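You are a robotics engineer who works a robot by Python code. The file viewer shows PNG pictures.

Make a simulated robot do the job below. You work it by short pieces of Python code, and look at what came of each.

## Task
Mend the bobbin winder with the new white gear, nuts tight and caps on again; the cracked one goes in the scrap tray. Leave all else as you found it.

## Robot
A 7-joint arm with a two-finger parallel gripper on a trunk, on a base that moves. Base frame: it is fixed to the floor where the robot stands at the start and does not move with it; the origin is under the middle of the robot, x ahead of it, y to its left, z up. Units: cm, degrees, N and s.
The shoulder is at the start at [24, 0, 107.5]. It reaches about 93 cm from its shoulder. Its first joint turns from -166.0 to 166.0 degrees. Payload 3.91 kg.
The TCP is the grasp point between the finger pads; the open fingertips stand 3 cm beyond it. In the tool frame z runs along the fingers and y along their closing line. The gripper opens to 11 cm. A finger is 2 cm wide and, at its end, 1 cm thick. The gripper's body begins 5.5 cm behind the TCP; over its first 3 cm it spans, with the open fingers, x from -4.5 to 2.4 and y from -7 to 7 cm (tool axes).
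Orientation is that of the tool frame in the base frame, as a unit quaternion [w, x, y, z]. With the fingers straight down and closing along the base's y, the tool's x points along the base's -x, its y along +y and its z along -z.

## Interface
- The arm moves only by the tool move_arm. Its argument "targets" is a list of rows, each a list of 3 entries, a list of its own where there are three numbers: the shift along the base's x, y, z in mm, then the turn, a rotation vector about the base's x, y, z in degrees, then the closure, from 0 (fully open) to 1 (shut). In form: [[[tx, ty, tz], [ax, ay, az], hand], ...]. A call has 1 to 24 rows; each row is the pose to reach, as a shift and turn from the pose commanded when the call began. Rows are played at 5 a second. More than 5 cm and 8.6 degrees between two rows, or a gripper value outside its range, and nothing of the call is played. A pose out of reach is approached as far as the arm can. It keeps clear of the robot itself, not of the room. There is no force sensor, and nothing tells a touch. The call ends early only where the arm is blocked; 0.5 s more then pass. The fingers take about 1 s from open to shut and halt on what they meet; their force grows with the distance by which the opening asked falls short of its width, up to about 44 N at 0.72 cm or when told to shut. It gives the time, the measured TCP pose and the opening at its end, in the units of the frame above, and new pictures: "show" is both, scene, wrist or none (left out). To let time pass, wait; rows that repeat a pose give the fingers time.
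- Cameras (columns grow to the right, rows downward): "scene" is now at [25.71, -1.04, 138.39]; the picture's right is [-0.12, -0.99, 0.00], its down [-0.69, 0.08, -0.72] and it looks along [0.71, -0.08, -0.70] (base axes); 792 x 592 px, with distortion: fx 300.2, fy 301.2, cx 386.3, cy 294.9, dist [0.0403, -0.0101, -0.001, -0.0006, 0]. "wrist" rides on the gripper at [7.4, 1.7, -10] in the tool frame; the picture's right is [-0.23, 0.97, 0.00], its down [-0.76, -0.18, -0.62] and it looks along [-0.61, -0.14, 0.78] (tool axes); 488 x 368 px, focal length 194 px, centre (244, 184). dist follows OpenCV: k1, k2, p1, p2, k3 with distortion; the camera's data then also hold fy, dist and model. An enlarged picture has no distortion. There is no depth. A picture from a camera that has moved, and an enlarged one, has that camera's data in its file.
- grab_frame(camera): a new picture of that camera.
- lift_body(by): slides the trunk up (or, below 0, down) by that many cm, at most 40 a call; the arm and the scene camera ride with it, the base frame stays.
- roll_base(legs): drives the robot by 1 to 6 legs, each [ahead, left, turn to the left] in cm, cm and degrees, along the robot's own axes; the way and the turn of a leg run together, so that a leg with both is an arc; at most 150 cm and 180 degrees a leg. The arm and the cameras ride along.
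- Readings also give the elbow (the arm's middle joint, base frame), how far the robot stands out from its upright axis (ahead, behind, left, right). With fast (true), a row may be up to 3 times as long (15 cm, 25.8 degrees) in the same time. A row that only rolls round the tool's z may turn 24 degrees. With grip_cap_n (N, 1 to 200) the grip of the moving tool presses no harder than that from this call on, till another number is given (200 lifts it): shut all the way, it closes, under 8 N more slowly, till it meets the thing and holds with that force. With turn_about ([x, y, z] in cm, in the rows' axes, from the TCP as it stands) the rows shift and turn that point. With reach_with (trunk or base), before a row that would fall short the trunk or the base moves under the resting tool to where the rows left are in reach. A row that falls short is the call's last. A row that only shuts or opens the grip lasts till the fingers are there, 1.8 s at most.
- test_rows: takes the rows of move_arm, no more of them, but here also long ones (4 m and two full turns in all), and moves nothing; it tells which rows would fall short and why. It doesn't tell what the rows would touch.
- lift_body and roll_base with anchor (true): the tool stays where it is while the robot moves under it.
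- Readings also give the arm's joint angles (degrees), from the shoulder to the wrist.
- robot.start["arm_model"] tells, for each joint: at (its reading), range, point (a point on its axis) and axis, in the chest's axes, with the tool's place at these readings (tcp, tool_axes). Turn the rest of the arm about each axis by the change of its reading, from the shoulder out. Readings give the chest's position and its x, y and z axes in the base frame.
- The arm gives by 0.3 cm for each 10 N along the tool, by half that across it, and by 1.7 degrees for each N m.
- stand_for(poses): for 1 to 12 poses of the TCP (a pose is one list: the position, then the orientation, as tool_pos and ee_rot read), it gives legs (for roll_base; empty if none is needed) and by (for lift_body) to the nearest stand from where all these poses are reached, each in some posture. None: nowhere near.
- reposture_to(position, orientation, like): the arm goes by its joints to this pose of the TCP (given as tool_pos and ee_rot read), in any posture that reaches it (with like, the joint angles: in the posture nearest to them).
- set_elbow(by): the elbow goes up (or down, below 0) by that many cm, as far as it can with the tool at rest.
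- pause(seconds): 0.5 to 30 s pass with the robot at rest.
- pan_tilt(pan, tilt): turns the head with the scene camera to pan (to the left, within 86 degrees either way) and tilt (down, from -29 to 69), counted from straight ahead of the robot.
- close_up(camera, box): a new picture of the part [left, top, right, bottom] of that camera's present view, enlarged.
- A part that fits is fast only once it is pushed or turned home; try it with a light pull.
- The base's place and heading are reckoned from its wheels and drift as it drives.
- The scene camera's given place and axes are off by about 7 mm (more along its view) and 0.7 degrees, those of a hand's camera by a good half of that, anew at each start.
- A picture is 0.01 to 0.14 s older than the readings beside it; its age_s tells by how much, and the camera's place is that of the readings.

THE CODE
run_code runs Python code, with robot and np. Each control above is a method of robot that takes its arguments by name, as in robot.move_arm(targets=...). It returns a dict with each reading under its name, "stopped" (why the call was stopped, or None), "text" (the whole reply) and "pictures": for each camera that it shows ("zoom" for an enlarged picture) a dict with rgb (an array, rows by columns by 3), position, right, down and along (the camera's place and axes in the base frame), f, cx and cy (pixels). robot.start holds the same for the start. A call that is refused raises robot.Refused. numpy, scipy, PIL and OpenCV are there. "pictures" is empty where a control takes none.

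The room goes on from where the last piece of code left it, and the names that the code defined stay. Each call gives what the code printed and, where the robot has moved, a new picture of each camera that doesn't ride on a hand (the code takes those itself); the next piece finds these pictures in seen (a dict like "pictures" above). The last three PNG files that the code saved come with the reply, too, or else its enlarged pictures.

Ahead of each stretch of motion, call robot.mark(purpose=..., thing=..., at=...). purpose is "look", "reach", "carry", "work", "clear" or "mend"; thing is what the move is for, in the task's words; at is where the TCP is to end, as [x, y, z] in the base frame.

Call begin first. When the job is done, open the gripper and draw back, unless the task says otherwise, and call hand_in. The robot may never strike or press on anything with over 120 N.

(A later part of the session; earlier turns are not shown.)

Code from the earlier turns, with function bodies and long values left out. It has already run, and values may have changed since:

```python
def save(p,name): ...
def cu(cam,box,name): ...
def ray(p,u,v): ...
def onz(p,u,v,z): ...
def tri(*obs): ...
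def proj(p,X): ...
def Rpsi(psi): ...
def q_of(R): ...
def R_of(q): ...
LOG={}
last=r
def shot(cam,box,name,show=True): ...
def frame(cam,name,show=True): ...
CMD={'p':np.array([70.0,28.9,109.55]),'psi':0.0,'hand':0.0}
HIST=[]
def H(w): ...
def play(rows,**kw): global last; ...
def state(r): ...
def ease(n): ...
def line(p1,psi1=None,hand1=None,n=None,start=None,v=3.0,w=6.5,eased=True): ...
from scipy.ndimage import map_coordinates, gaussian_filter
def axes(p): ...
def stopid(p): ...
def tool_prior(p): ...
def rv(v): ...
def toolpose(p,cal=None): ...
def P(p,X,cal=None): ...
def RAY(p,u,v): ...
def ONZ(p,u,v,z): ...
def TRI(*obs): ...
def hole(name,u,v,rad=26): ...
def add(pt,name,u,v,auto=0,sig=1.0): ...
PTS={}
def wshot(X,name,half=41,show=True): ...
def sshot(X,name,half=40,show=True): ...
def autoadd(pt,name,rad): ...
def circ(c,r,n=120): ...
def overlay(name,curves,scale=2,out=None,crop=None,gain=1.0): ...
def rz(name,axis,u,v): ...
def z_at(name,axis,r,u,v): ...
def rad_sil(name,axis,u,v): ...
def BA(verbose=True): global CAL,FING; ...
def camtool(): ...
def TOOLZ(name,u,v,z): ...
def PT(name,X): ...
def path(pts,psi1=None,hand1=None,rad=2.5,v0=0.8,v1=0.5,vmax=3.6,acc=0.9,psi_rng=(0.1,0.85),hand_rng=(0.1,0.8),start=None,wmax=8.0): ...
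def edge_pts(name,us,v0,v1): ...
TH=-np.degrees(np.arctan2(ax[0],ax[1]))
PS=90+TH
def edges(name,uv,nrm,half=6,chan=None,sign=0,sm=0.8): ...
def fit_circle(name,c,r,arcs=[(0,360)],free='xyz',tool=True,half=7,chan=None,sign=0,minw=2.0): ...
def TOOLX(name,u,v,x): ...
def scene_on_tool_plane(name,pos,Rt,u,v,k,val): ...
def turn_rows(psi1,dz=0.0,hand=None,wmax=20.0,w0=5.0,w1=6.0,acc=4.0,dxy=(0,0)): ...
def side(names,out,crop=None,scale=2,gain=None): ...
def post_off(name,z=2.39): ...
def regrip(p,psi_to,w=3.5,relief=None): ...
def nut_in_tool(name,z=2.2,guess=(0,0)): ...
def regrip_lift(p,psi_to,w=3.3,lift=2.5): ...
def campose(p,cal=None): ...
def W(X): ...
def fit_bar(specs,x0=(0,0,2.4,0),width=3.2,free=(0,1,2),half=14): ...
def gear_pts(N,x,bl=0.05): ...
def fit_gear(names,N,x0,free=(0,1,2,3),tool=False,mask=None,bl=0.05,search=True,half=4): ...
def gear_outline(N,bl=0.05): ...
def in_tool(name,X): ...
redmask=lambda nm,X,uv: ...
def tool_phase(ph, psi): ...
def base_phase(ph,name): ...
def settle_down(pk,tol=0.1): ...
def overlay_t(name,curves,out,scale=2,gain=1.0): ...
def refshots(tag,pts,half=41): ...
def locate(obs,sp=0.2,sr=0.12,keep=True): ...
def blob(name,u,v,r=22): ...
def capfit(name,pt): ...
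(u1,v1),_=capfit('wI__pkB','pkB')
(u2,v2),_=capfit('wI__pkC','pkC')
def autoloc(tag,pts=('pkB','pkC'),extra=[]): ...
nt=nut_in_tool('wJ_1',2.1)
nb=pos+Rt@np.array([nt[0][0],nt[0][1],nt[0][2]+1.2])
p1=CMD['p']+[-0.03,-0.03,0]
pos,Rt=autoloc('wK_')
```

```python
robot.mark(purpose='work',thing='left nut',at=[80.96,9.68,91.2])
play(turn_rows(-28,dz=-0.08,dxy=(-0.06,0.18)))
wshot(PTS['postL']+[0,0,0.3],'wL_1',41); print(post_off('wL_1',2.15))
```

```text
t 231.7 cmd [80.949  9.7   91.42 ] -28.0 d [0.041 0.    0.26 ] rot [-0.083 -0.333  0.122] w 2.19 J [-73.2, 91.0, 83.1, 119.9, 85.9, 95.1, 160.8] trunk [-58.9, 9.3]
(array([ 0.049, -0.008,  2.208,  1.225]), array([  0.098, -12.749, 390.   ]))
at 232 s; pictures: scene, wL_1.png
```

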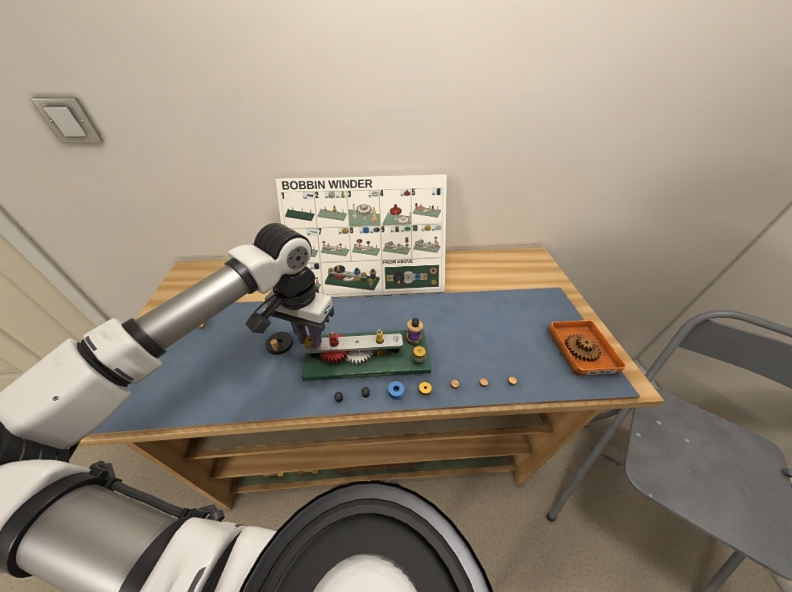

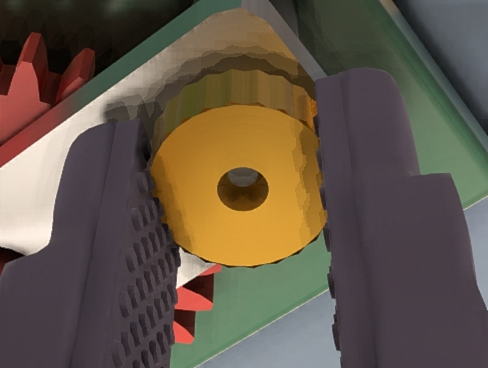

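```python
def regrip(p,psi_to,w=3.5):
    p=np.array(p,float); rows=[(CMD['p'].copy(),CMD['psi'],H(w))]
    keep=dict(CMD); dp=p-CMD['p']; CMD.update(hand=H(w))
    rows+=turn_rows(psi_to,dz=dp[2],dxy=dp[:2],wmax=23.5,w0=10,w1=8,acc=6)
    CMD.update(keep); rows.append((p,psi_to,1.0)); return rows
for i,z in enumerate((91.5,91.42,91.33)):
    play(regrip([80.96,9.68,z],297),grip_cap_n=200)
    play(turn_rows(-28,dz=-0.09))
    wshot(PTS['postL']+[0,0,0.2],'wM_%d'%i,41,i==2); print(post_off('wM_%d'%i,2.15))
```

```text
t 236.4 cmd [80.96  9.68 91.5 ] 297.0 d [-0.09  0.02  0.02] rot [-0.158 -0.038  0.228] w 2.25 J [-73.8, 108.4, 93.3, 119.8, 75.4, 78.0, -161.2] trunk [-58.9, 9.3]
t 240.6 cmd [80.96  9.68 91.41] -28.0 d [ 0.11 -0.12  0.02] rot [-0.472 -0.473 -0.378] w 2.14 J [-73.4, 91.3, 83.1, 119.9, 85.5, 94.8, 161.6] trunk [-58.9, 9.3]
(array([ 0.058, -0.012,  2.061,  1.225]), array([  0.316, -11.184, 526.   ]))
t 245.5 cmd [80.96  9.68 91.42] 297.0 d [-0.04  0.02  0.11] rot [ 0.038 -0.158  0.07 ] w 2.29 J [-73.9, 107.8, 92.9, 119.8, 75.8, 78.8, -161.1] trunk [-58.9, 9.3]
t 249.7 cmd [80.96  9.68 91.33] -28.0 d [-0.06  0.11  0.05] rot [-0.028 -0.111 -0.239] w 2.2 J [-73.2, 91.4, 83.6, 119.8, 85.6, 94.7, 161.4] trunk [-58.9, 9.3]
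(array([ 0.033, -0.004,  2.059,  1.225]), array([  0.171,  -9.062, 632.   ]))
t 254.4 cmd [80.96  9.68 91.33] 297.0 d [0.   0.09 0.18] rot [-0.158 -0.038  0.07 ] w 2.29 J [-73.8, 107.0, 93.0, 119.8, 76.5, 79.0, -161.4] trunk [-58.9, 9.3]
t 258.6 cmd [80.96  9.68 91.24] -28.0 d [-0.09 -0.05  0.07] rot [ 0.     0.    -0.239] w 2.29 J [-73.3, 91.3, 83.6, 119.9, 85.6, 94.9, 161.4] trunk [-58.9, 9.3]
(array([-0.096, -0.004,  2.054,  1.225]), array([  0.057,  -5.687, 670.   ]))
at 259 s; pictures: scene, wM_2.png
```

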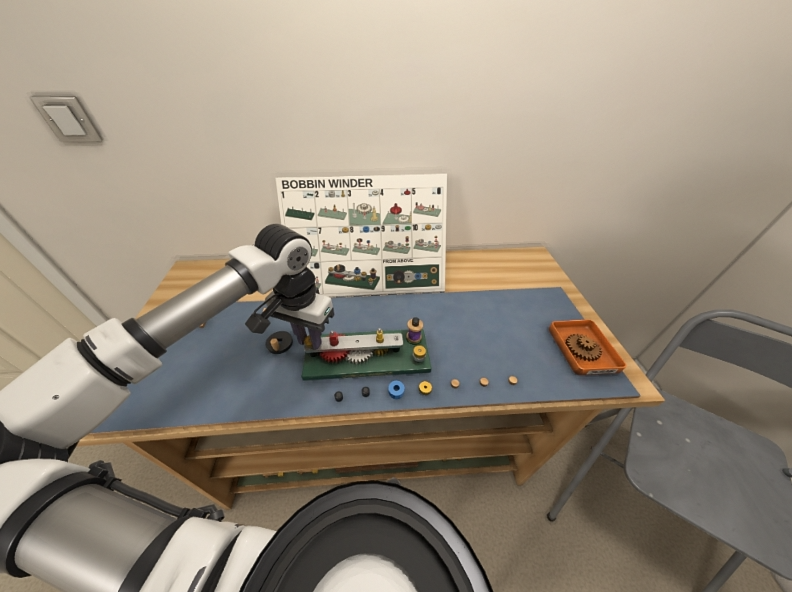

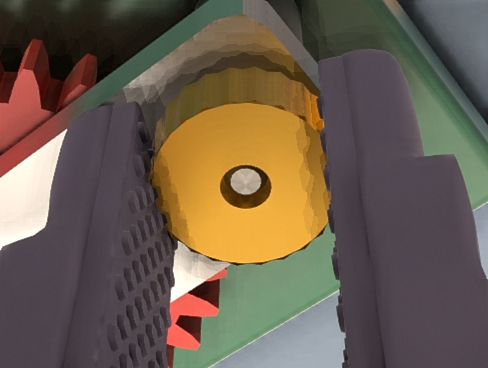

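```python
def knurl(name,f):
    im=LOG[name]['rgb'].astype(float); g=gaussian_filter(im[...,0]-im[...,2],0.6); a=np.radians(np.arange(135,225,0.5)); out=[]
    # far rim of the nut: silhouette radius against angle
    R=[]
    for t in a:
        rr=np.arange(1.15,1.42,0.005); uv=PT(name,np.c_[f[0]+rr*np.cos(t),f[1]+rr*np.sin(t),np.full(len(rr),f[2])])
        pr=map_coordinates(gaussian_filter(im.sum(2),0.5) if False else Gs,[uv[:,1]-.5,uv[:,0]-.5],order=1) if False else None
    return None
NBOX=[200,120,282,182]
def nshot(name):
    return shot('wrist',NBOX,name,False)
def knurl_phase(name):
    f=nut_in_tool(name,2.1)[0]; im=LOG[name]['rgb'].astype(float); g=gaussian_filter(im.sum(2),0.5)
    a=np.radians(np.arange(135,225,0.5)); uv=PT(name,np.c_[f[0]+1.262*np.cos(a),f[1]+1.262*np.sin(a),np.full(len(a),f[2])])
    pr=map_coordinates(g,[uv[:,1]-.5,uv[:,0]-.5],order=1); pr=pr-gaussian_filter(pr,15)
    best=max(((abs((pr*np.exp(1j*N*a)).sum()),N) for N in(20,22,24,26,28)))
    z=(pr*np.exp(1j*24*a)).sum(); return best[1],round(float(np.degrees(np.angle(z))/24),1),round(float(abs(z)/len(a)),1)
play(regrip([80.96,9.68,91.22],297))
nshot('wN_0'); print(post_off('wN_0',2.1),knurl_phase('wN_0'))
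play(turn_rows(175,dz=-0.03,wmax=18,w1=5))
nshot('wN_1'); print(post_off('wN_1',2.1),knurl_phase('wN_1'))
play(turn_rows(140,dz=-0.01,wmax=7,w0=5,w1=4))
nshot('wN_2'); print(post_off('wN_2',2.1),knurl_phase('wN_2'))
side(['wN_0','wN_1','wN_2'],'m.png',(130,80,370,330),2)
```

```text
t 263.3 cmd [80.96  9.68 91.22] 297.0 d [-0.15  0.08  0.  ] rot [ 0.12   0.195 -0.185] w 2.34 J [-73.5, 106.3, 93.0, 119.7, 77.0, 79.6, -161.3] trunk [-58.9, 9.3]
(array([-0.026, -0.006,  2.045,  1.225]), array([  0.193,  -5.408, 641.   ])) (24, 6.7, 102.3)
t 265.7 cmd [80.96  9.68 91.19] 175.0 d [-0.14  0.06 -0.01] rot [ 0.224 -0.124 -0.387] w 2.34 J [-73.7, 98.6, 87.8, 119.8, 81.6, 87.7, -40.8] trunk [-58.9, 9.3]
(array([-0.02 , -0.002,  2.035,  1.225]), array([ -0.142,  -4.257, 625.   ])) (24, 6.6, 36.0)
t 267.2 cmd [80.96  9.68 91.18] 140.0 d [-0.15  0.06 -0.01] rot [ 0.029 -0.254  0.014] w 2.34 J [-73.7, 97.0, 86.9, 119.9, 82.6, 89.1, -6.3] trunk [-58.9, 9.3]
(array([-0.024, -0.006,  2.044,  1.225]), array([ -0.015,  -3.828, 614.   ])) (24, 6.6, 51.1)
at 267 s; pictures: scene, m.png
```

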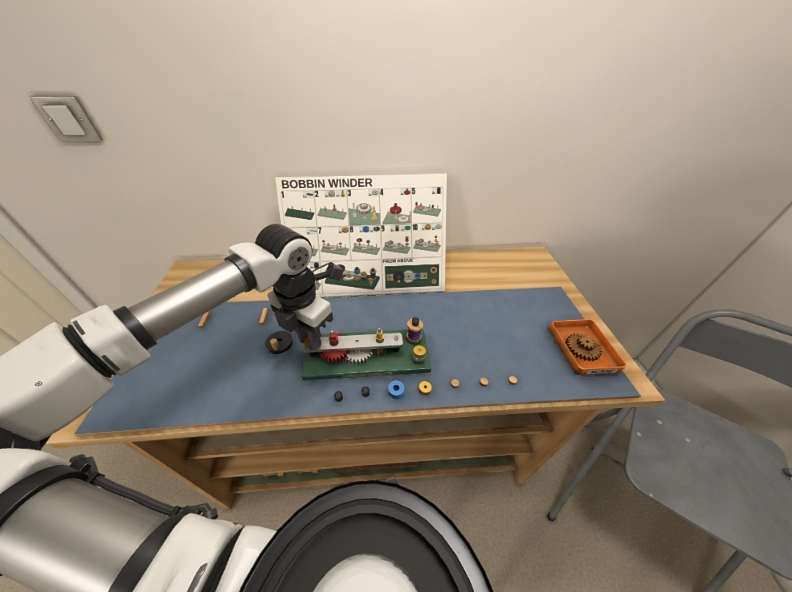

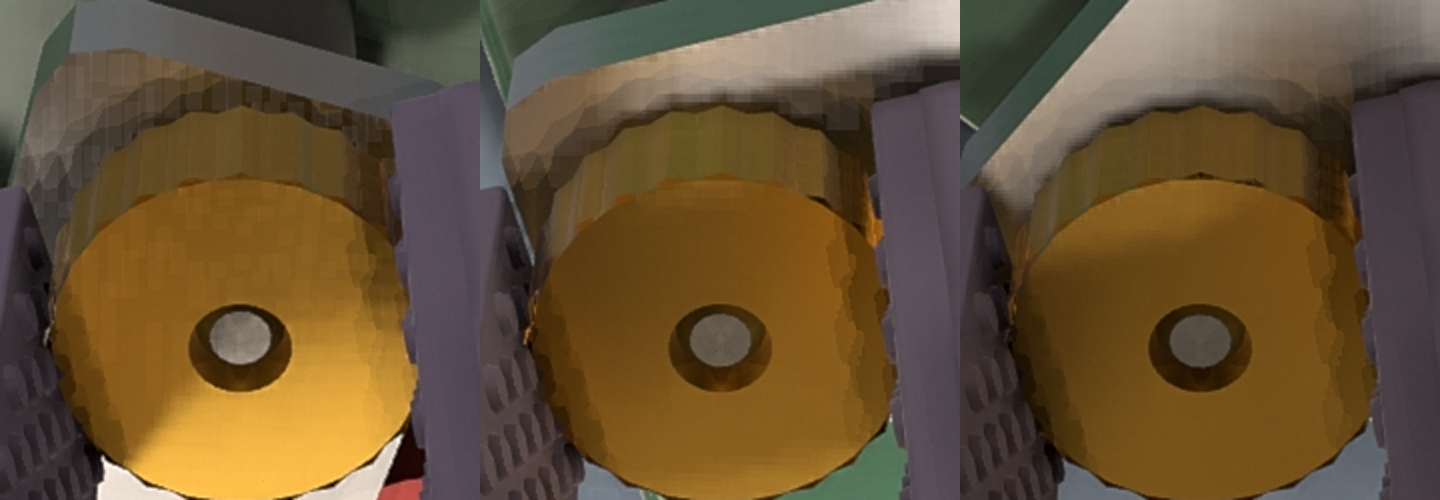

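```python
def tighten(tag,ph0,step=22,nmax=5):
    for i in range(nmax):
        play(turn_rows(CMD['psi']-step,wmax=6,w0=5,w1=4))
        nshot(tag+str(i)); po=post_off(tag+str(i),2.1); k=knurl_phase(tag+str(i)); print(po,k)
        lag=HIST[-1][3][2]; slip=(k[1]-ph0+7.5)%15-7.5
        if abs(slip)>1.2 or lag>1.0 or last['stopped']: print('stop: slip',slip,'lag',lag); return tag+str(i)
n=tighten('wO_',6.6)
side(['wN_2',n],'m.png',(130,80,370,330),2)
```

```text
t 268.7 cmd [80.96  9.68 91.18] 118.0 d [-0.15  0.06 -0.01] rot [-0.    -0.     0.151] w 2.34 J [-73.6, 96.2, 86.4, 119.8, 82.9, 90.1, 15.3] trunk [-58.9, 9.3]
(array([-0.017, -0.003,  2.042,  1.225]), array([ -0.075,  -3.634, 610.   ])) (24, 6.0, 28.7)
t 269.9 cmd [80.96  9.68 91.18] 96.0 d [-0.17  0.1   0.02] rot [ 0.17  -0.153  0.486] w 2.18 J [-73.6, 95.4, 85.9, 120.0, 83.5, 90.8, 36.9] trunk [-58.9, 9.3]
(array([ 0.033, -0.01 ,  2.071,  1.225]), array([  0.026,  -3.8  , 616.   ])) (24, 0.5, 23.8)
stop: slip -6.1 lag 0.48550530795065583
at 270 s; pictures: scene, m.png
```

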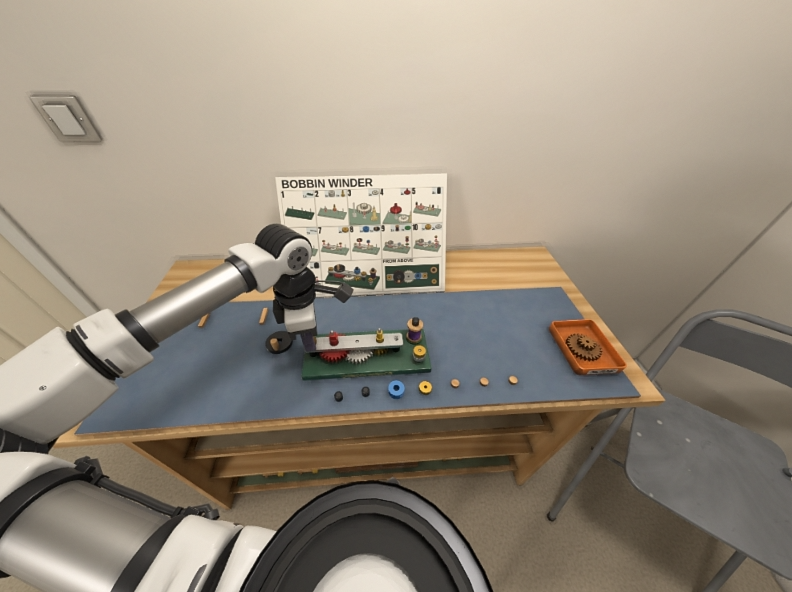

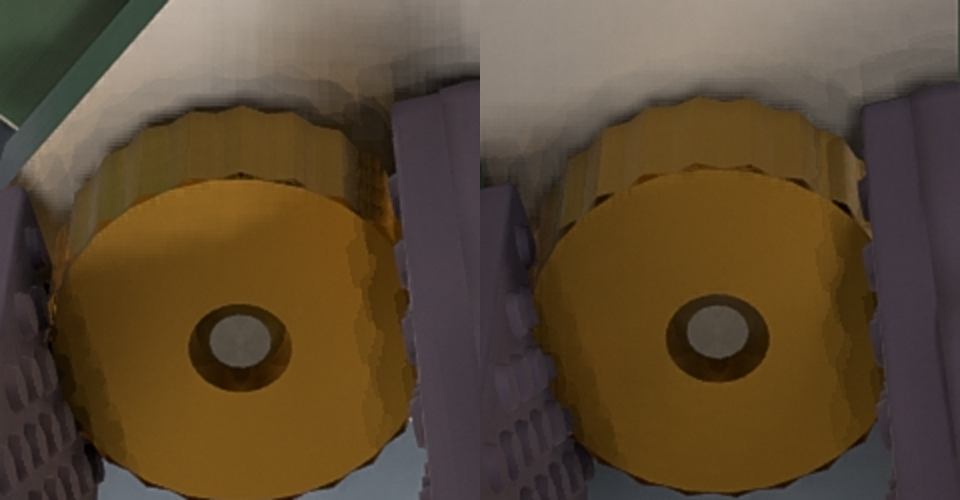

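```python
play(turn_rows(PS,wmax=5,w0=5,w1=4))
nshot('wO_9'); print(post_off('wO_9',2.1),knurl_phase('wO_9'))
def world_knurl(name):
    k=knurl_phase(name); return k, round(base_phase(k[1],name)%15,1)
for n in('wR1','wS0','wO_0','wO_1','wO_9'): print(n,world_knurl(n),post_off(n,2.1)[1])
```

```text
t 270.6 cmd [80.96  9.68 91.18] 86.65 d [-0.16  0.08  0.02] rot [ 0.236 -0.25   0.591] w 2.18 J [-73.4, 94.4, 85.4, 119.9, 84.2, 91.9, 46.0] trunk [-58.9, 9.3]
(array([ 0.003, -0.009,  2.088,  1.225]), array([  0.117,  -3.848, 634.   ])) (24, -1.3, 32.7)
wR1 ((24, -2.4, 42.9), np.float64(4.4)) [ -0.023  -3.671 686.   ]
wS0 ((24, -2.4, 41.8), np.float64(4.3)) [  0.087  -3.742 677.   ]
wO_0 ((24, 6.0, 28.7), np.float64(7.2)) [ -0.075  -3.634 610.   ]
wO_1 ((24, 0.5, 23.8), np.float64(6.1)) [  0.026  -3.8   616.   ]
wO_9 ((24, -1.3, 32.7), np.float64(13.5)) [  0.117  -3.848 634.   ]
at 271 s; pictures: scene, 623_zoom.png
```

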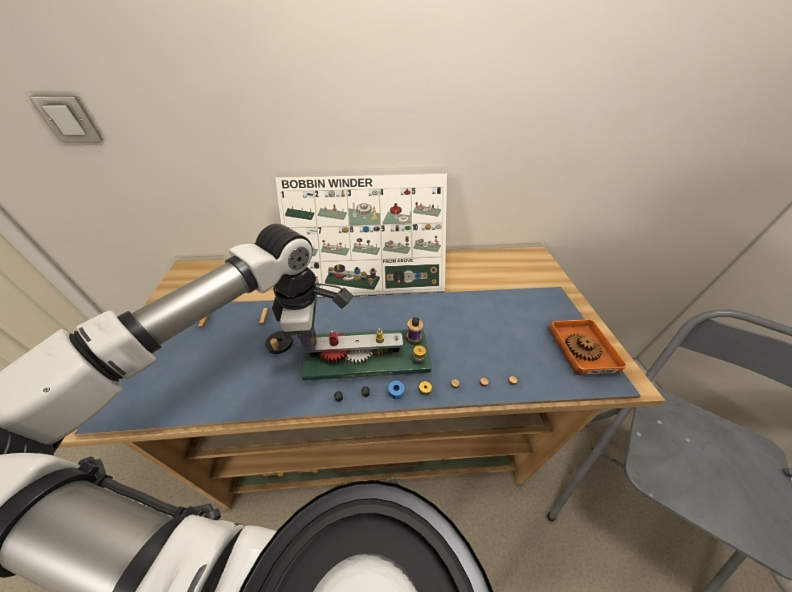

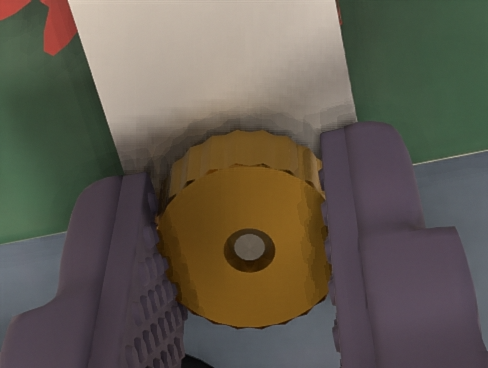

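```python
for n in('wS0','wS1','wS2'): print(n,knurl_phase(n))
def tighten2(tag,ph,step=7,nmax=6):
    for i in range(nmax):
        play(turn_rows(CMD['psi']-step,wmax=4,w0=4,w1=4))
        nshot(tag+str(i)); po=post_off(tag+str(i),2.1); k=knurl_phase(tag+str(i))
        slip=-((k[1]-ph+11)%15-11); ph=k[1]; print(po,k,'slip',round(slip,1),'nut turned',round(step-slip,1))
        if step-slip<1.5 or last['stopped']: return
tighten2('wP_',-1.3,nmax=4)
```

```text
wS0 (24, -2.4, 41.8)
wS1 (24, -1.6, 51.0)
wS2 (24, -1.4, 89.4)
t 271.3 cmd [80.96  9.68 91.18] 79.65 d [-0.17  0.08  0.02] rot [ 0.206 -0.426  0.852] w 2.19 J [-73.6, 94.1, 85.2, 120.0, 84.3, 92.0, 52.7] trunk [-58.9, 9.3]
(array([ 0.002, -0.005,  2.073,  1.225]), array([ -0.07 ,  -3.681, 624.   ])) (24, -2.2, 30.0) slip 0.9 nut turned 6.1
t 272.2 cmd [80.96  9.68 91.18] 72.65 d [-0.16  0.08  0.01] rot [ 0.043 -0.253  0.994] w 2.19 J [-73.6, 93.9, 85.1, 120.0, 84.4, 92.2, 59.6] trunk [-58.9, 9.3]
(array([-0.004, -0.009,  2.079,  1.225]), array([ -0.015,  -3.706, 629.   ])) (24, -3.6, 31.5) slip 1.4 nut turned 5.6
t 272.8 cmd [80.96  9.68 91.18] 65.65 d [-0.16  0.08  0.01] rot [ 0.124 -0.193  1.249] w 2.28 J [-73.5, 93.7, 85.0, 120.0, 84.5, 92.4, 66.3] trunk [-58.9, 9.3]
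(array([ 0.021, -0.009,  2.084,  1.225]), array([  0.147,  -3.784, 643.   ])) (24, 6.0, 31.9) slip 5.4 nut turned 1.6
t 273.6 cmd [80.96  9.68 91.18] 58.65 d [-0.18  0.03  0.01] rot [ 0.112 -0.2    0.679] w 2.29 J [-73.5, 93.5, 84.9, 120.0, 84.6, 92.6, 73.8] trunk [-58.9, 9.3]
(array([-0.047, -0.007,  2.068,  1.225]), array([ -0.055,  -3.696, 645.   ])) (24, -2.4, 30.9) slip 8.4 nut turned -1.4
at 274 s; pictures: scene, 628_zoom.png, 630_zoom.png, 632_zoom.png
```

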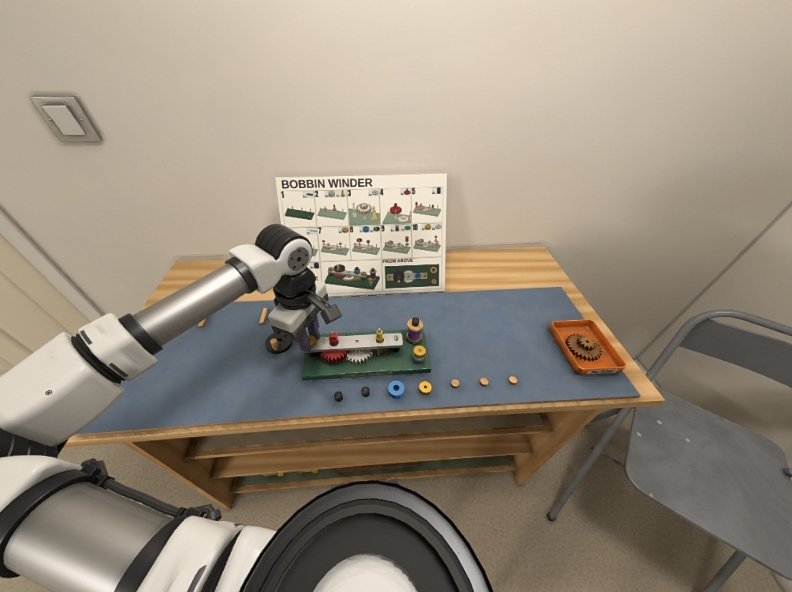

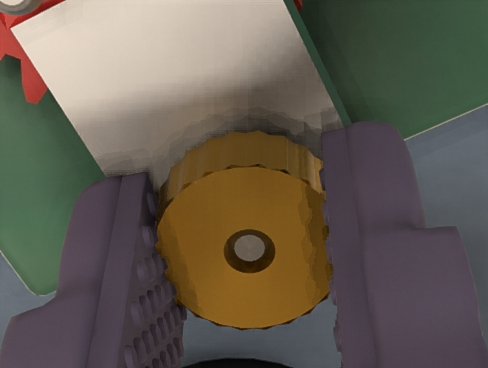

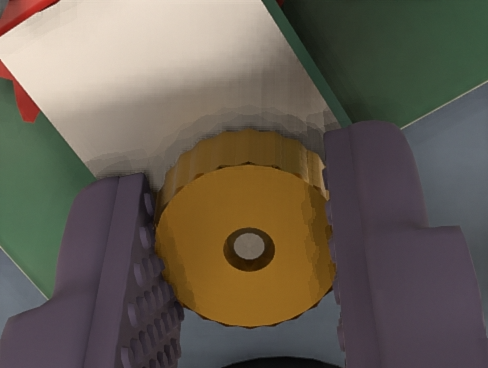

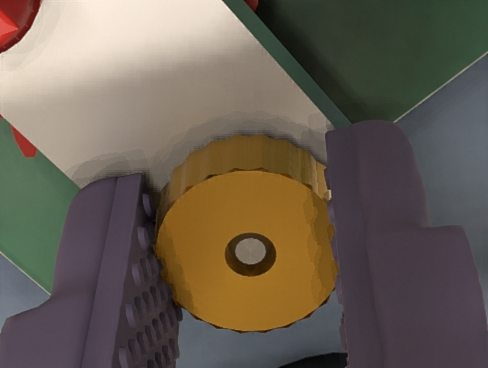

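```python
robot.mark(purpose='clear',thing='left nut',at=(CMD['p']+[0,0,5]).tolist())
play([(CMD['p'],CMD['psi'],H(3.6))])
nshot('wQ_0'); print(post_off('wQ_0',2.1),world_knurl('wQ_0'))
nR=ONZ('wd1',250,202,84.08); print(nR)
gNR=np.array([nR[0],nR[1],86.0])
robot.mark(purpose='reach',thing='right nut',at=gNR.tolist())
p0=CMD['p'].copy()
rows=path([[p0[0],p0[1],96.8],[gNR[0],gNR[1],95.5],gNR],psi1=180+TH,hand1=H(3.7),rad=[2.2,4.0],v0=0.9,v1=0.35,psi_rng=(0.12,0.8),vmax=3.6,wmax=15)
print(len(rows)); play(rows,fast=True)
wshot(gNR+[0,0,-2.3],'wR_1',41); print(nut_in_tool('wR_1',2.1)); sshot(PTS['nutL']+[0,-2,-1],'sR_1');
```

```text
t 274.9 cmd [80.96  9.68 91.18] 58.65 d [-0.02 -0.03 -0.11] rot [ 0.056 -0.1    0.011] w 3.62 J [-73.4, 93.4, 85.0, 120.0, 84.7, 92.6, 74.5] trunk [-58.9, 9.3]
(array([-0.041,  0.002,  2.018,  1.225]), array([  0.069,  -3.754, 658.   ])) ((24, -3.3, 28.6), np.float64(2.1))
[ 70.42  -12.889  84.08 ]
16
t 278.5 cmd [ 70.42  -12.889  86.   ] 176.65 d [-0.16   0.069  0.04 ] rot [-0.108  0.232  0.023] w 3.62 J [-44.3, 104.3, 97.4, 137.0, 85.2, 74.6, -87.7] trunk [-58.9, 9.3]
(array([ 0.08 , -0.077,  1.956,  1.225]), 0.23, 117, 120)
at 279 s; pictures: scene, wR_1.png, sR_1.png
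```

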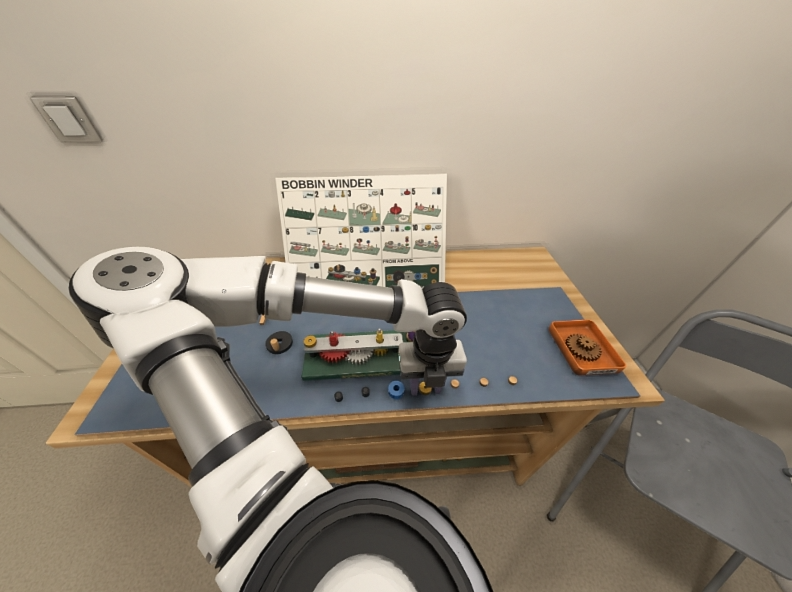

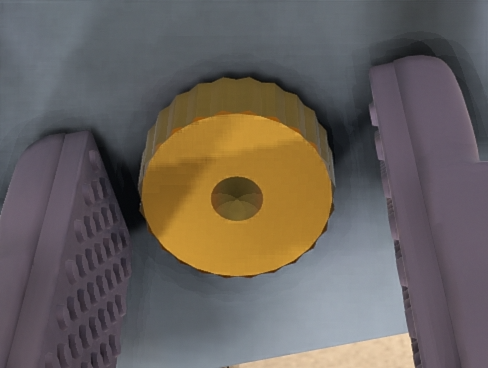

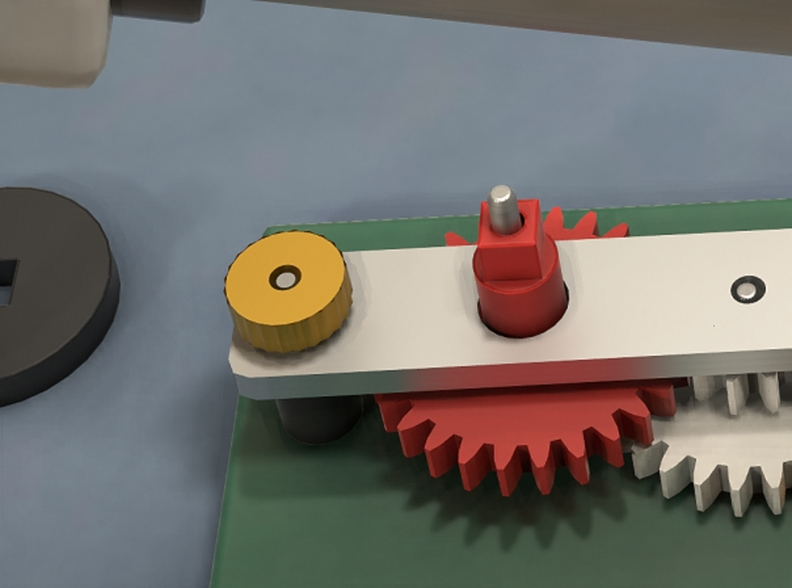

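```python
gNR=CMD['p']+Rpsi(CMD['psi']).apply([0.07,-0.07,0])
play([(gNR,CMD['psi'],H(3.1)),(gNR,CMD['psi'],1.0)],grip_cap_n=25)
hov=np.array([PTS['postR'][0]+0.03,PTS['postR'][1]-0.03,92.65])
robot.mark(purpose='carry',thing='right nut',at=[hov[0],hov[1],91.5])
rows=path([[gNR[0],gNR[1],96.4],[hov[0],hov[1],96.4],hov],psi1=275,rad=[4.5,1.2],v0=0.7,v1=0.35,psi_rng=(0.1,0.75),vmax=3.0,wmax=14)
print(len(rows)); play(rows,fast=True)
wshot(PTS['postR']+[0,0.7,1.0],'wS_1',50); nt=nut_in_tool('wS_1',2.0); print(nt); print(P(LOG['wS_1'],PTS['pinR']))
refshots('wS_',['pinR','pkB'])
```

```text
t 280.4 cmd [ 70.494 -12.824  86.   ] 176.65 d [-0.174  0.004 -0.06 ] rot [-0.108  0.232  0.023] w 2.21 J [-44.5, 104.3, 97.4, 136.8, 85.2, 74.6, -87.5] trunk [-58.9, 9.3]
13
t 283.3 cmd [79.958 -8.228 92.65 ] 275.0 d [-0.008 -0.072 -0.07 ] rot [ 0.085 -0.077  0.028] w 2.21 J [-50.2, 109.3, 91.5, 121.9, 74.3, 78.9, -164.9] trunk [-58.9, 9.3]
(array([-0.135, -0.01 ,  1.983,  1.225]), 0.23, 91, 120)
[225.069  46.238]
pinR [244.8 185.6]
pkB [245.7 185.1]
at 283 s; pictures: scene, wS_1.png, refs.png
```

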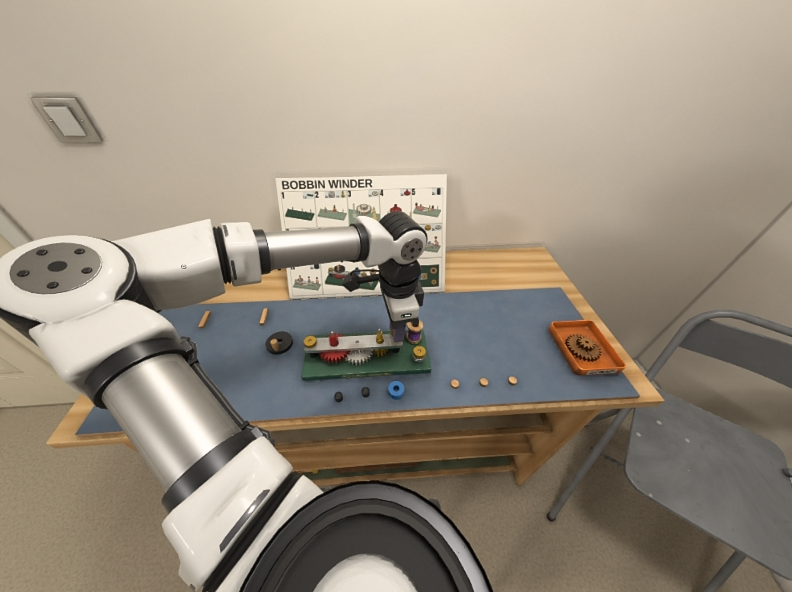

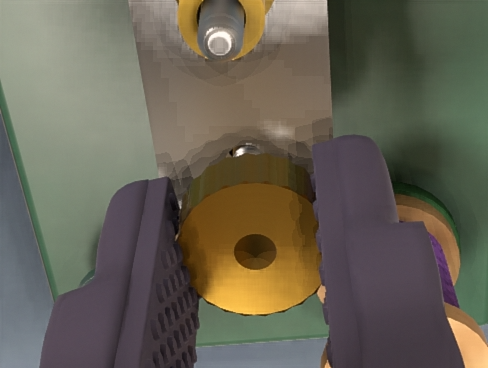

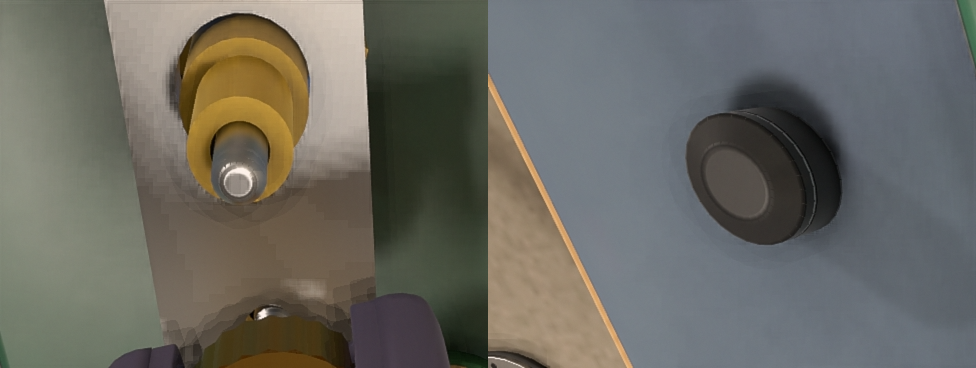

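```python
pos,Rt=autoloc('wS_',extra=[('wS__pinR','pinR',238.5,182)])
nb=pos+Rt@np.array([nt[0][0],nt[0][1],nt[0][2]+1.2]); print('err',nb-PTS['postR'])
```

```text
pkB (array([71.19 , -0.866, 84.388,  0.407]), 0.24, 120, 120)
numpy/_core/fromnumeric.py:3860: RuntimeWarning: Mean of empty slice.
  return _methods._mean(a, axis=axis, dtype=dtype,
numpy/_core/_methods.py:144: RuntimeWarning: invalid value encountered in scalar divide
  ret = ret.dtype.type(ret / rcount)
pkC (array([70.832,  4.491, 84.375,  0.44 ]), nan, 0, 120)
tool-cmd [ 0.044 -0.054  0.032] rot [ 0.137  0.118 -0.023] res [-2.7 -0.9  1.1  0.7  1.   0. ]
err [ 0.069 -0.212  0.462]
at 283 s; pictures: 651_zoom.png, 653_zoom.png
```

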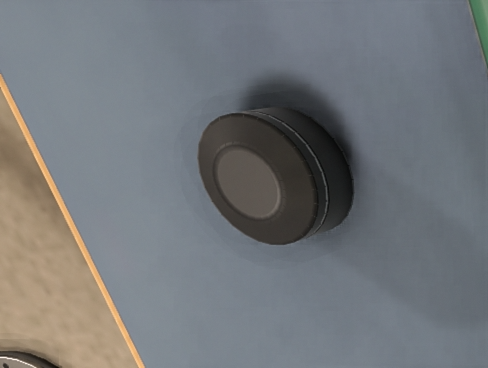

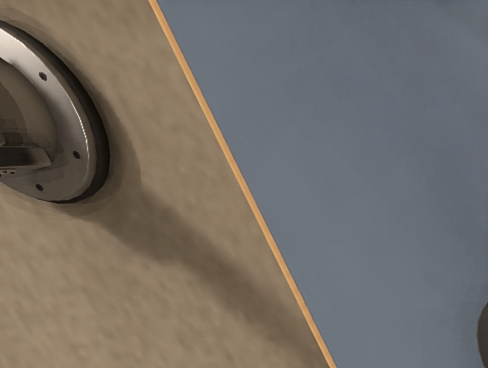

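```python
pos,Rt=autoloc('wS_',pts=('pkB',),extra=[('wS__pinR','pinR',238.5,182)])
nb=pos+Rt@np.array([nt[0][0],nt[0][1],nt[0][2]+1.2]); err=nb-PTS['postR']; print('err',err)
print('post base px',P(LOG['wS_1'],[PTS['postR'][0],PTS['postR'][1]+0.3,87.96]))
```

```text
pkB (array([71.176, -0.884, 84.388,  0.409]), 0.22, 120, 120)
tool-cmd [ 0.067 -0.022  0.134] rot [0.184 0.045 0.07 ] res [-0.3  0.4  0.3 -0.3]
err [ 0.096 -0.177  0.564]
post base px [246.251 144.767]
at 283 s; pictures: 655_zoom.png
```

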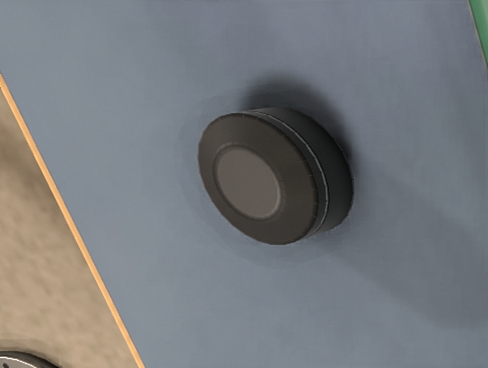

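```python
p1=CMD['p']+[-0.09,0.17,-0.3]
play([((CMD['p']+p1)/2,275,1.0),(p1,275,1.0)])
refshots('wT_',['pinR','pkB']); nshot('wT_1'); nt=nut_in_tool('wT_1',2.0); print(nt)
```

```text
t 284.1 cmd [79.868 -8.058 92.35 ] 275.0 d [-0.178  0.138 -0.01 ] rot [ 0.085 -0.077  0.028] w 2.21 J [-50.7, 109.2, 91.7, 122.5, 74.6, 78.6, -165.0] trunk [-58.9, 9.3]
pinR [241.5 184.5]
pkB [246.6 184.2]
(array([-0.131, -0.009,  1.975,  1.225]), 0.24, 88, 120)
at 284 s; pictures: scene, refs.png
```

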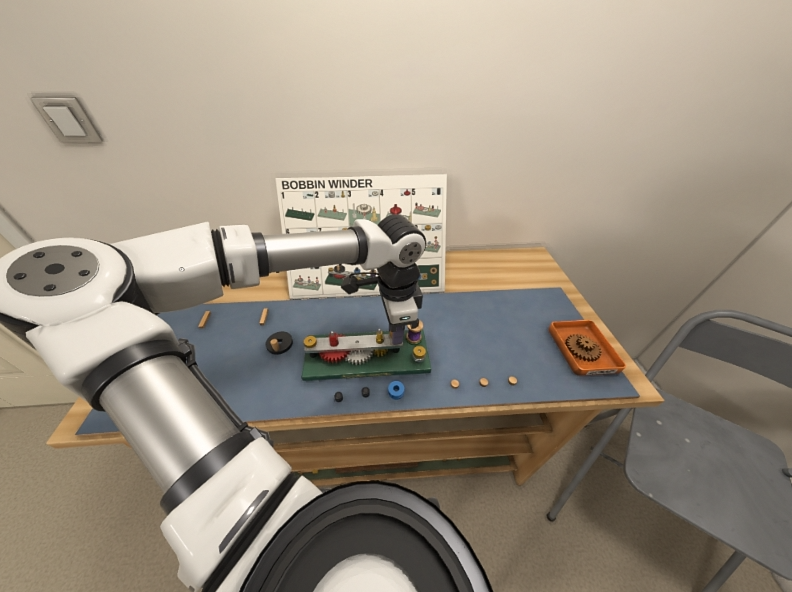

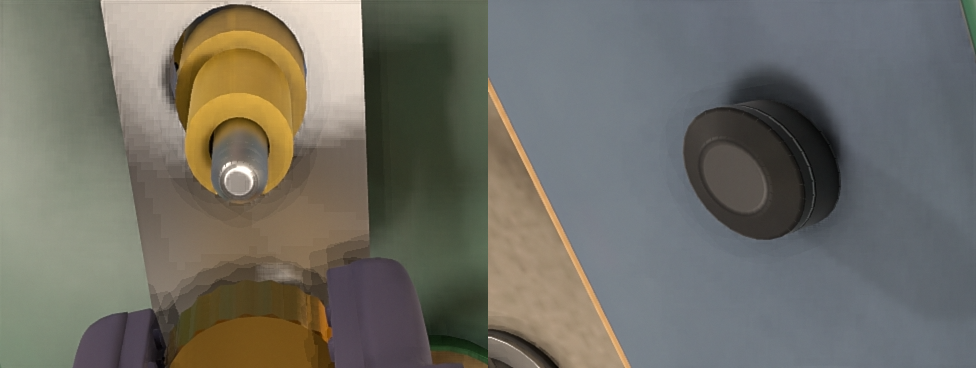

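```python
pos,Rt=autoloc('wT_',pts=('pkB',),extra=[('wT__pinR','pinR',239,180)])
nb=pos+Rt@np.array([nt[0][0],nt[0][1],nt[0][2]+1.2]); err=nb-PTS['postR']; print('err',err)
p1=CMD['p']-[err[0]*0.6,err[1]*0.6,0]; D=err[2]+0.68+0.15
play([(p1+[0,0,-dz*D],275,1.0) for dz in(0.1,0.35,0.65,1.0)])
wshot(PTS['postR']+[0,0,0.3],'wU_1',41); print(post_off('wU_1',2.0))
```

```text
pkB (array([71.178, -0.813, 84.388,  0.41 ]), 0.24, 120, 120)
tool-cmd [-0.068  0.059  0.058] rot [ 0.204 -0.074  0.089] res [-0.3  0.5  0.2 -0.3]
err [-0.121  0.079  0.196]
t 285.0 cmd [79.94  -8.106 91.324] 275.0 d [-0.16  -0.014  0.276] rot [ 0.085 -0.077  0.028] w 2.21 J [-50.2, 108.7, 92.8, 122.4, 75.6, 77.9, -165.2] trunk [-58.9, 9.3]
(array([-0.127, -0.007,  1.968,  1.225]), array([  2.034, -17.42 , 203.   ]))
at 285 s; pictures: scene, wU_1.png
```

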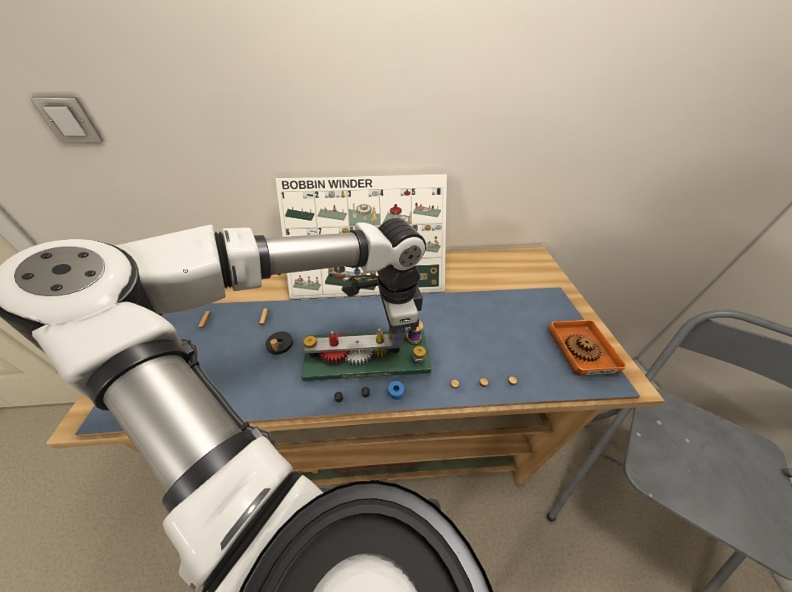

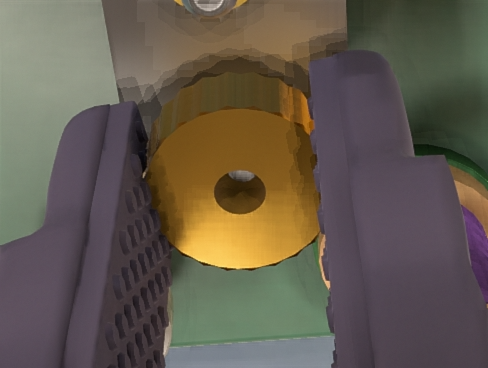

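```python
robot.mark(purpose='work',thing='right nut',at=[79.93,-8.2,91.2])
off=np.array([-0.12,0,0]); rows=turn_rows(-57,dz=-0.1)
c0=Rpsi(CMD['psi']).apply(off)
rows=[(p+c0-Rpsi(ps).apply(off),ps,h) for p,ps,h in rows]
try: play(rows)
except robot.Refused as e: print(e); play(rows,fast=True)
nshot('wV_1'); save(LOG['wV_1'],'wV_1.png'); print(post_off('wV_1',2.0))
```

```text
t 289.4 cmd [79.886 -8.125 91.224] -57.0 d [-0.146  0.015  0.266] rot [ 0.201 -0.109 -0.23 ] w 2.21 J [-49.5, 91.3, 83.1, 122.4, 85.3, 95.3, 164.1] trunk [-58.9, 9.3]
(array([-0.09 ,  0.005,  1.917,  1.225]), None)
at 289 s; pictures: scene, wV_1.png
```

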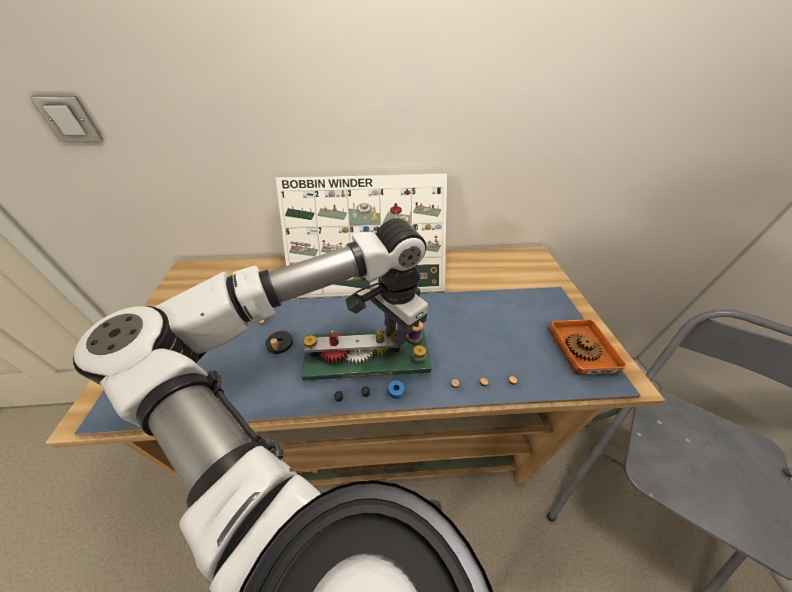

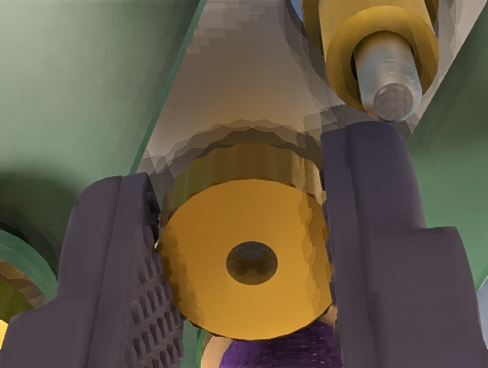

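```python
def regrip_lift2(p,psi_to,w=3.3,lift=2.5):
    p=np.array(p,float); ps0=CMD['psi']; p0=CMD['p'].copy(); rows=[(p0,ps0,H(w)),(p+[0,0,1.1],ps0,H(w)),(p+[0,0,2.2],ps0+2,H(w))]
    keep=dict(CMD); CMD.update(p=p,psi=ps0+2,hand=H(w)); tr=turn_rows(psi_to,wmax=24,w0=6,w1=5,acc=6); CMD.update(keep)
    for q,ps,h in tr:
        k=np.clip((psi_to-ps)/45,0,1); rows.append((p+[0,0,0.35+(lift-0.35)*k],ps,h))
    rows+=[(p,psi_to,H(w)),(p,psi_to,1.0)]
    return rows
baseR=np.array([79.95,-8.2,91.4])
rows=regrip_lift2(baseR,275); print(len(rows)); play(rows,fast=True,grip_cap_n=200)
nshot('wW_0'); print(post_off('wW_0',2.1))
play(turn_rows(-57,dz=-0.1))
nshot('wW_1'); print(post_off('wW_1',2.1)); side(['wW_0','wW_1'],'m.png',(130,100,370,350),2,1.3)
```

```text
22
t 294.7 cmd [79.95 -8.2  91.4 ] 275.0 d [-0.16  0.11  0.08] rot [-0.162 -0.007  0.19 ] w 2.31 J [-50.1, 111.2, 94.6, 122.5, 74.1, 74.8, -164.6] trunk [-58.9, 9.3]
(array([-0.101, -0.005,  1.947,  1.225]), array([  0.209, -13.291, 456.   ]))
t 299.1 cmd [79.95 -8.2  91.3 ] -57.0 d [-0.14  0.16  0.01] rot [ 0.311  0.092 -0.129] w 2.31 J [-49.5, 92.0, 83.6, 122.4, 85.0, 94.5, 163.9] trunk [-58.9, 9.3]
(array([-0.067,  0.005,  1.899,  1.225]), array([  1.119, -13.405, 322.   ]))
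at 299 s; pictures: scene, m.png
```

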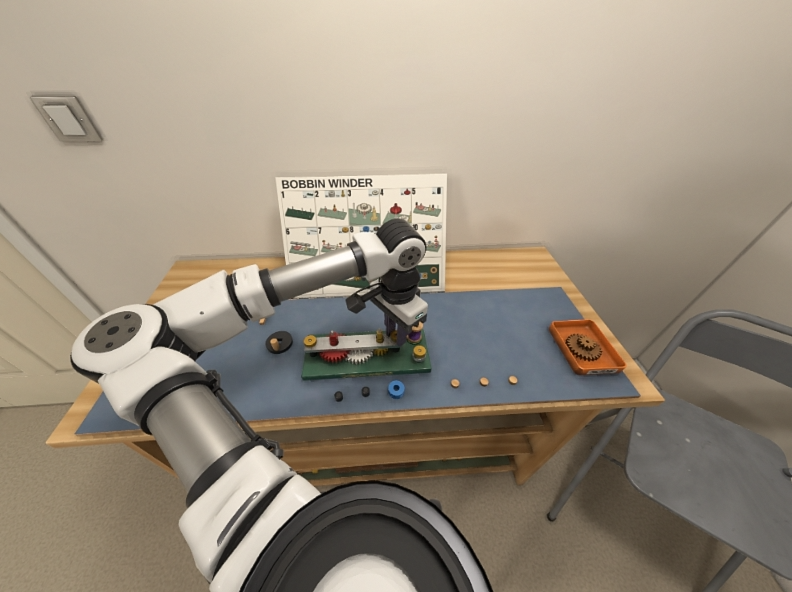

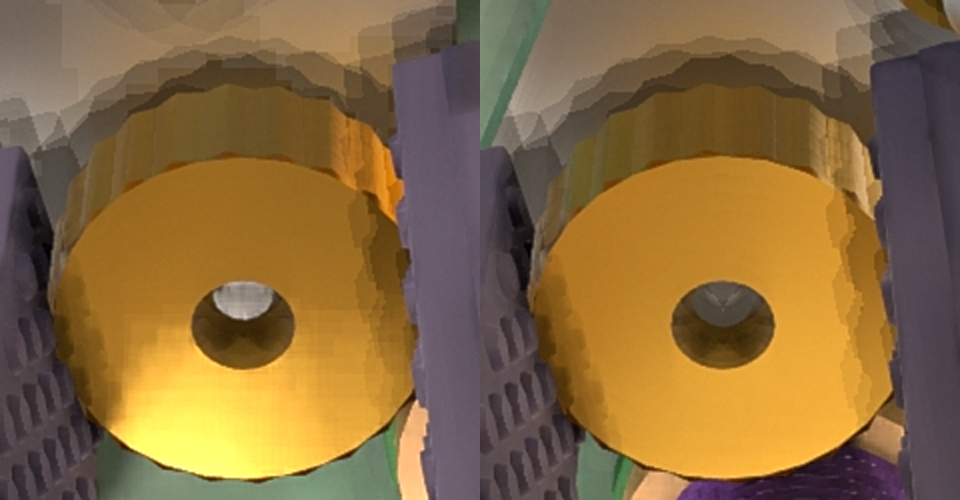

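```python
for i,z in enumerate((91.35,91.27)):
    play(regrip_lift2([79.97,-8.22,z],275),fast=True)
    nshot('wX_%d'%i); print(post_off('wX_%d'%i,2.0))
    play(turn_rows(-57,dz=-0.09))
play(regrip_lift2([79.97,-8.22,91.2],275),fast=True)
nshot('wX_2'); print(post_off('wX_2',2.0),knurl_phase('wX_2')); save(LOG['wX_2'],'wX_2.png'); sshot(PTS['nutR'],'sX_2');
```

```text
t 304.4 cmd [79.97 -8.22 91.35] 275.0 d [-0.11  0.09  0.  ] rot [-0.007  0.162  0.106] w 2.29 J [-50.1, 109.6, 93.7, 122.3, 74.8, 76.7, -164.7] trunk [-58.9, 9.3]
(array([-0.121, -0.005,  1.966,  1.225]), array([  0.206, -11.321, 554.   ]))
t 308.8 cmd [79.97 -8.22 91.26] -57.0 d [-0.1   0.07 -0.09] rot [ 0.366  0.193 -0.129] w 2.29 J [-49.4, 91.5, 83.5, 122.1, 85.1, 95.1, 164.2] trunk [-58.9, 9.3]
t 314.3 cmd [79.97 -8.22 91.27] 275.0 d [-0.01  0.16 -0.1 ] rot [-0.169  0.155  0.106] w 2.24 J [-49.9, 112.1, 95.1, 122.3, 73.3, 74.3, -164.3] trunk [-58.9, 9.3]
(array([-0.042, -0.005,  1.858,  1.225]), array([  0.613,  -8.947, 635.   ]))
t 318.7 cmd [79.97 -8.22 91.18] -57.0 d [-0.1  -0.12 -0.08] rot [ 0.164  0.302 -0.23 ] w 2.17 J [-49.6, 91.9, 83.9, 122.2, 84.9, 94.2, 164.2] trunk [-58.9, 9.3]
t 323.8 cmd [79.97 -8.22 91.2 ] 275.0 d [-0.15  0.13 -0.05] rot [-0.239 -0.092  0.106] w 2.32 J [-50.2, 108.7, 93.7, 122.5, 75.9, 76.8, -165.4] trunk [-58.9, 9.3]
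(array([-0.073, -0.003,  1.994,  1.225]), array([  0.318,  -5.366, 669.   ])) (24, 4.1, 30.9)
at 324 s; pictures: scene, wX_2.png, sX_2.png
```

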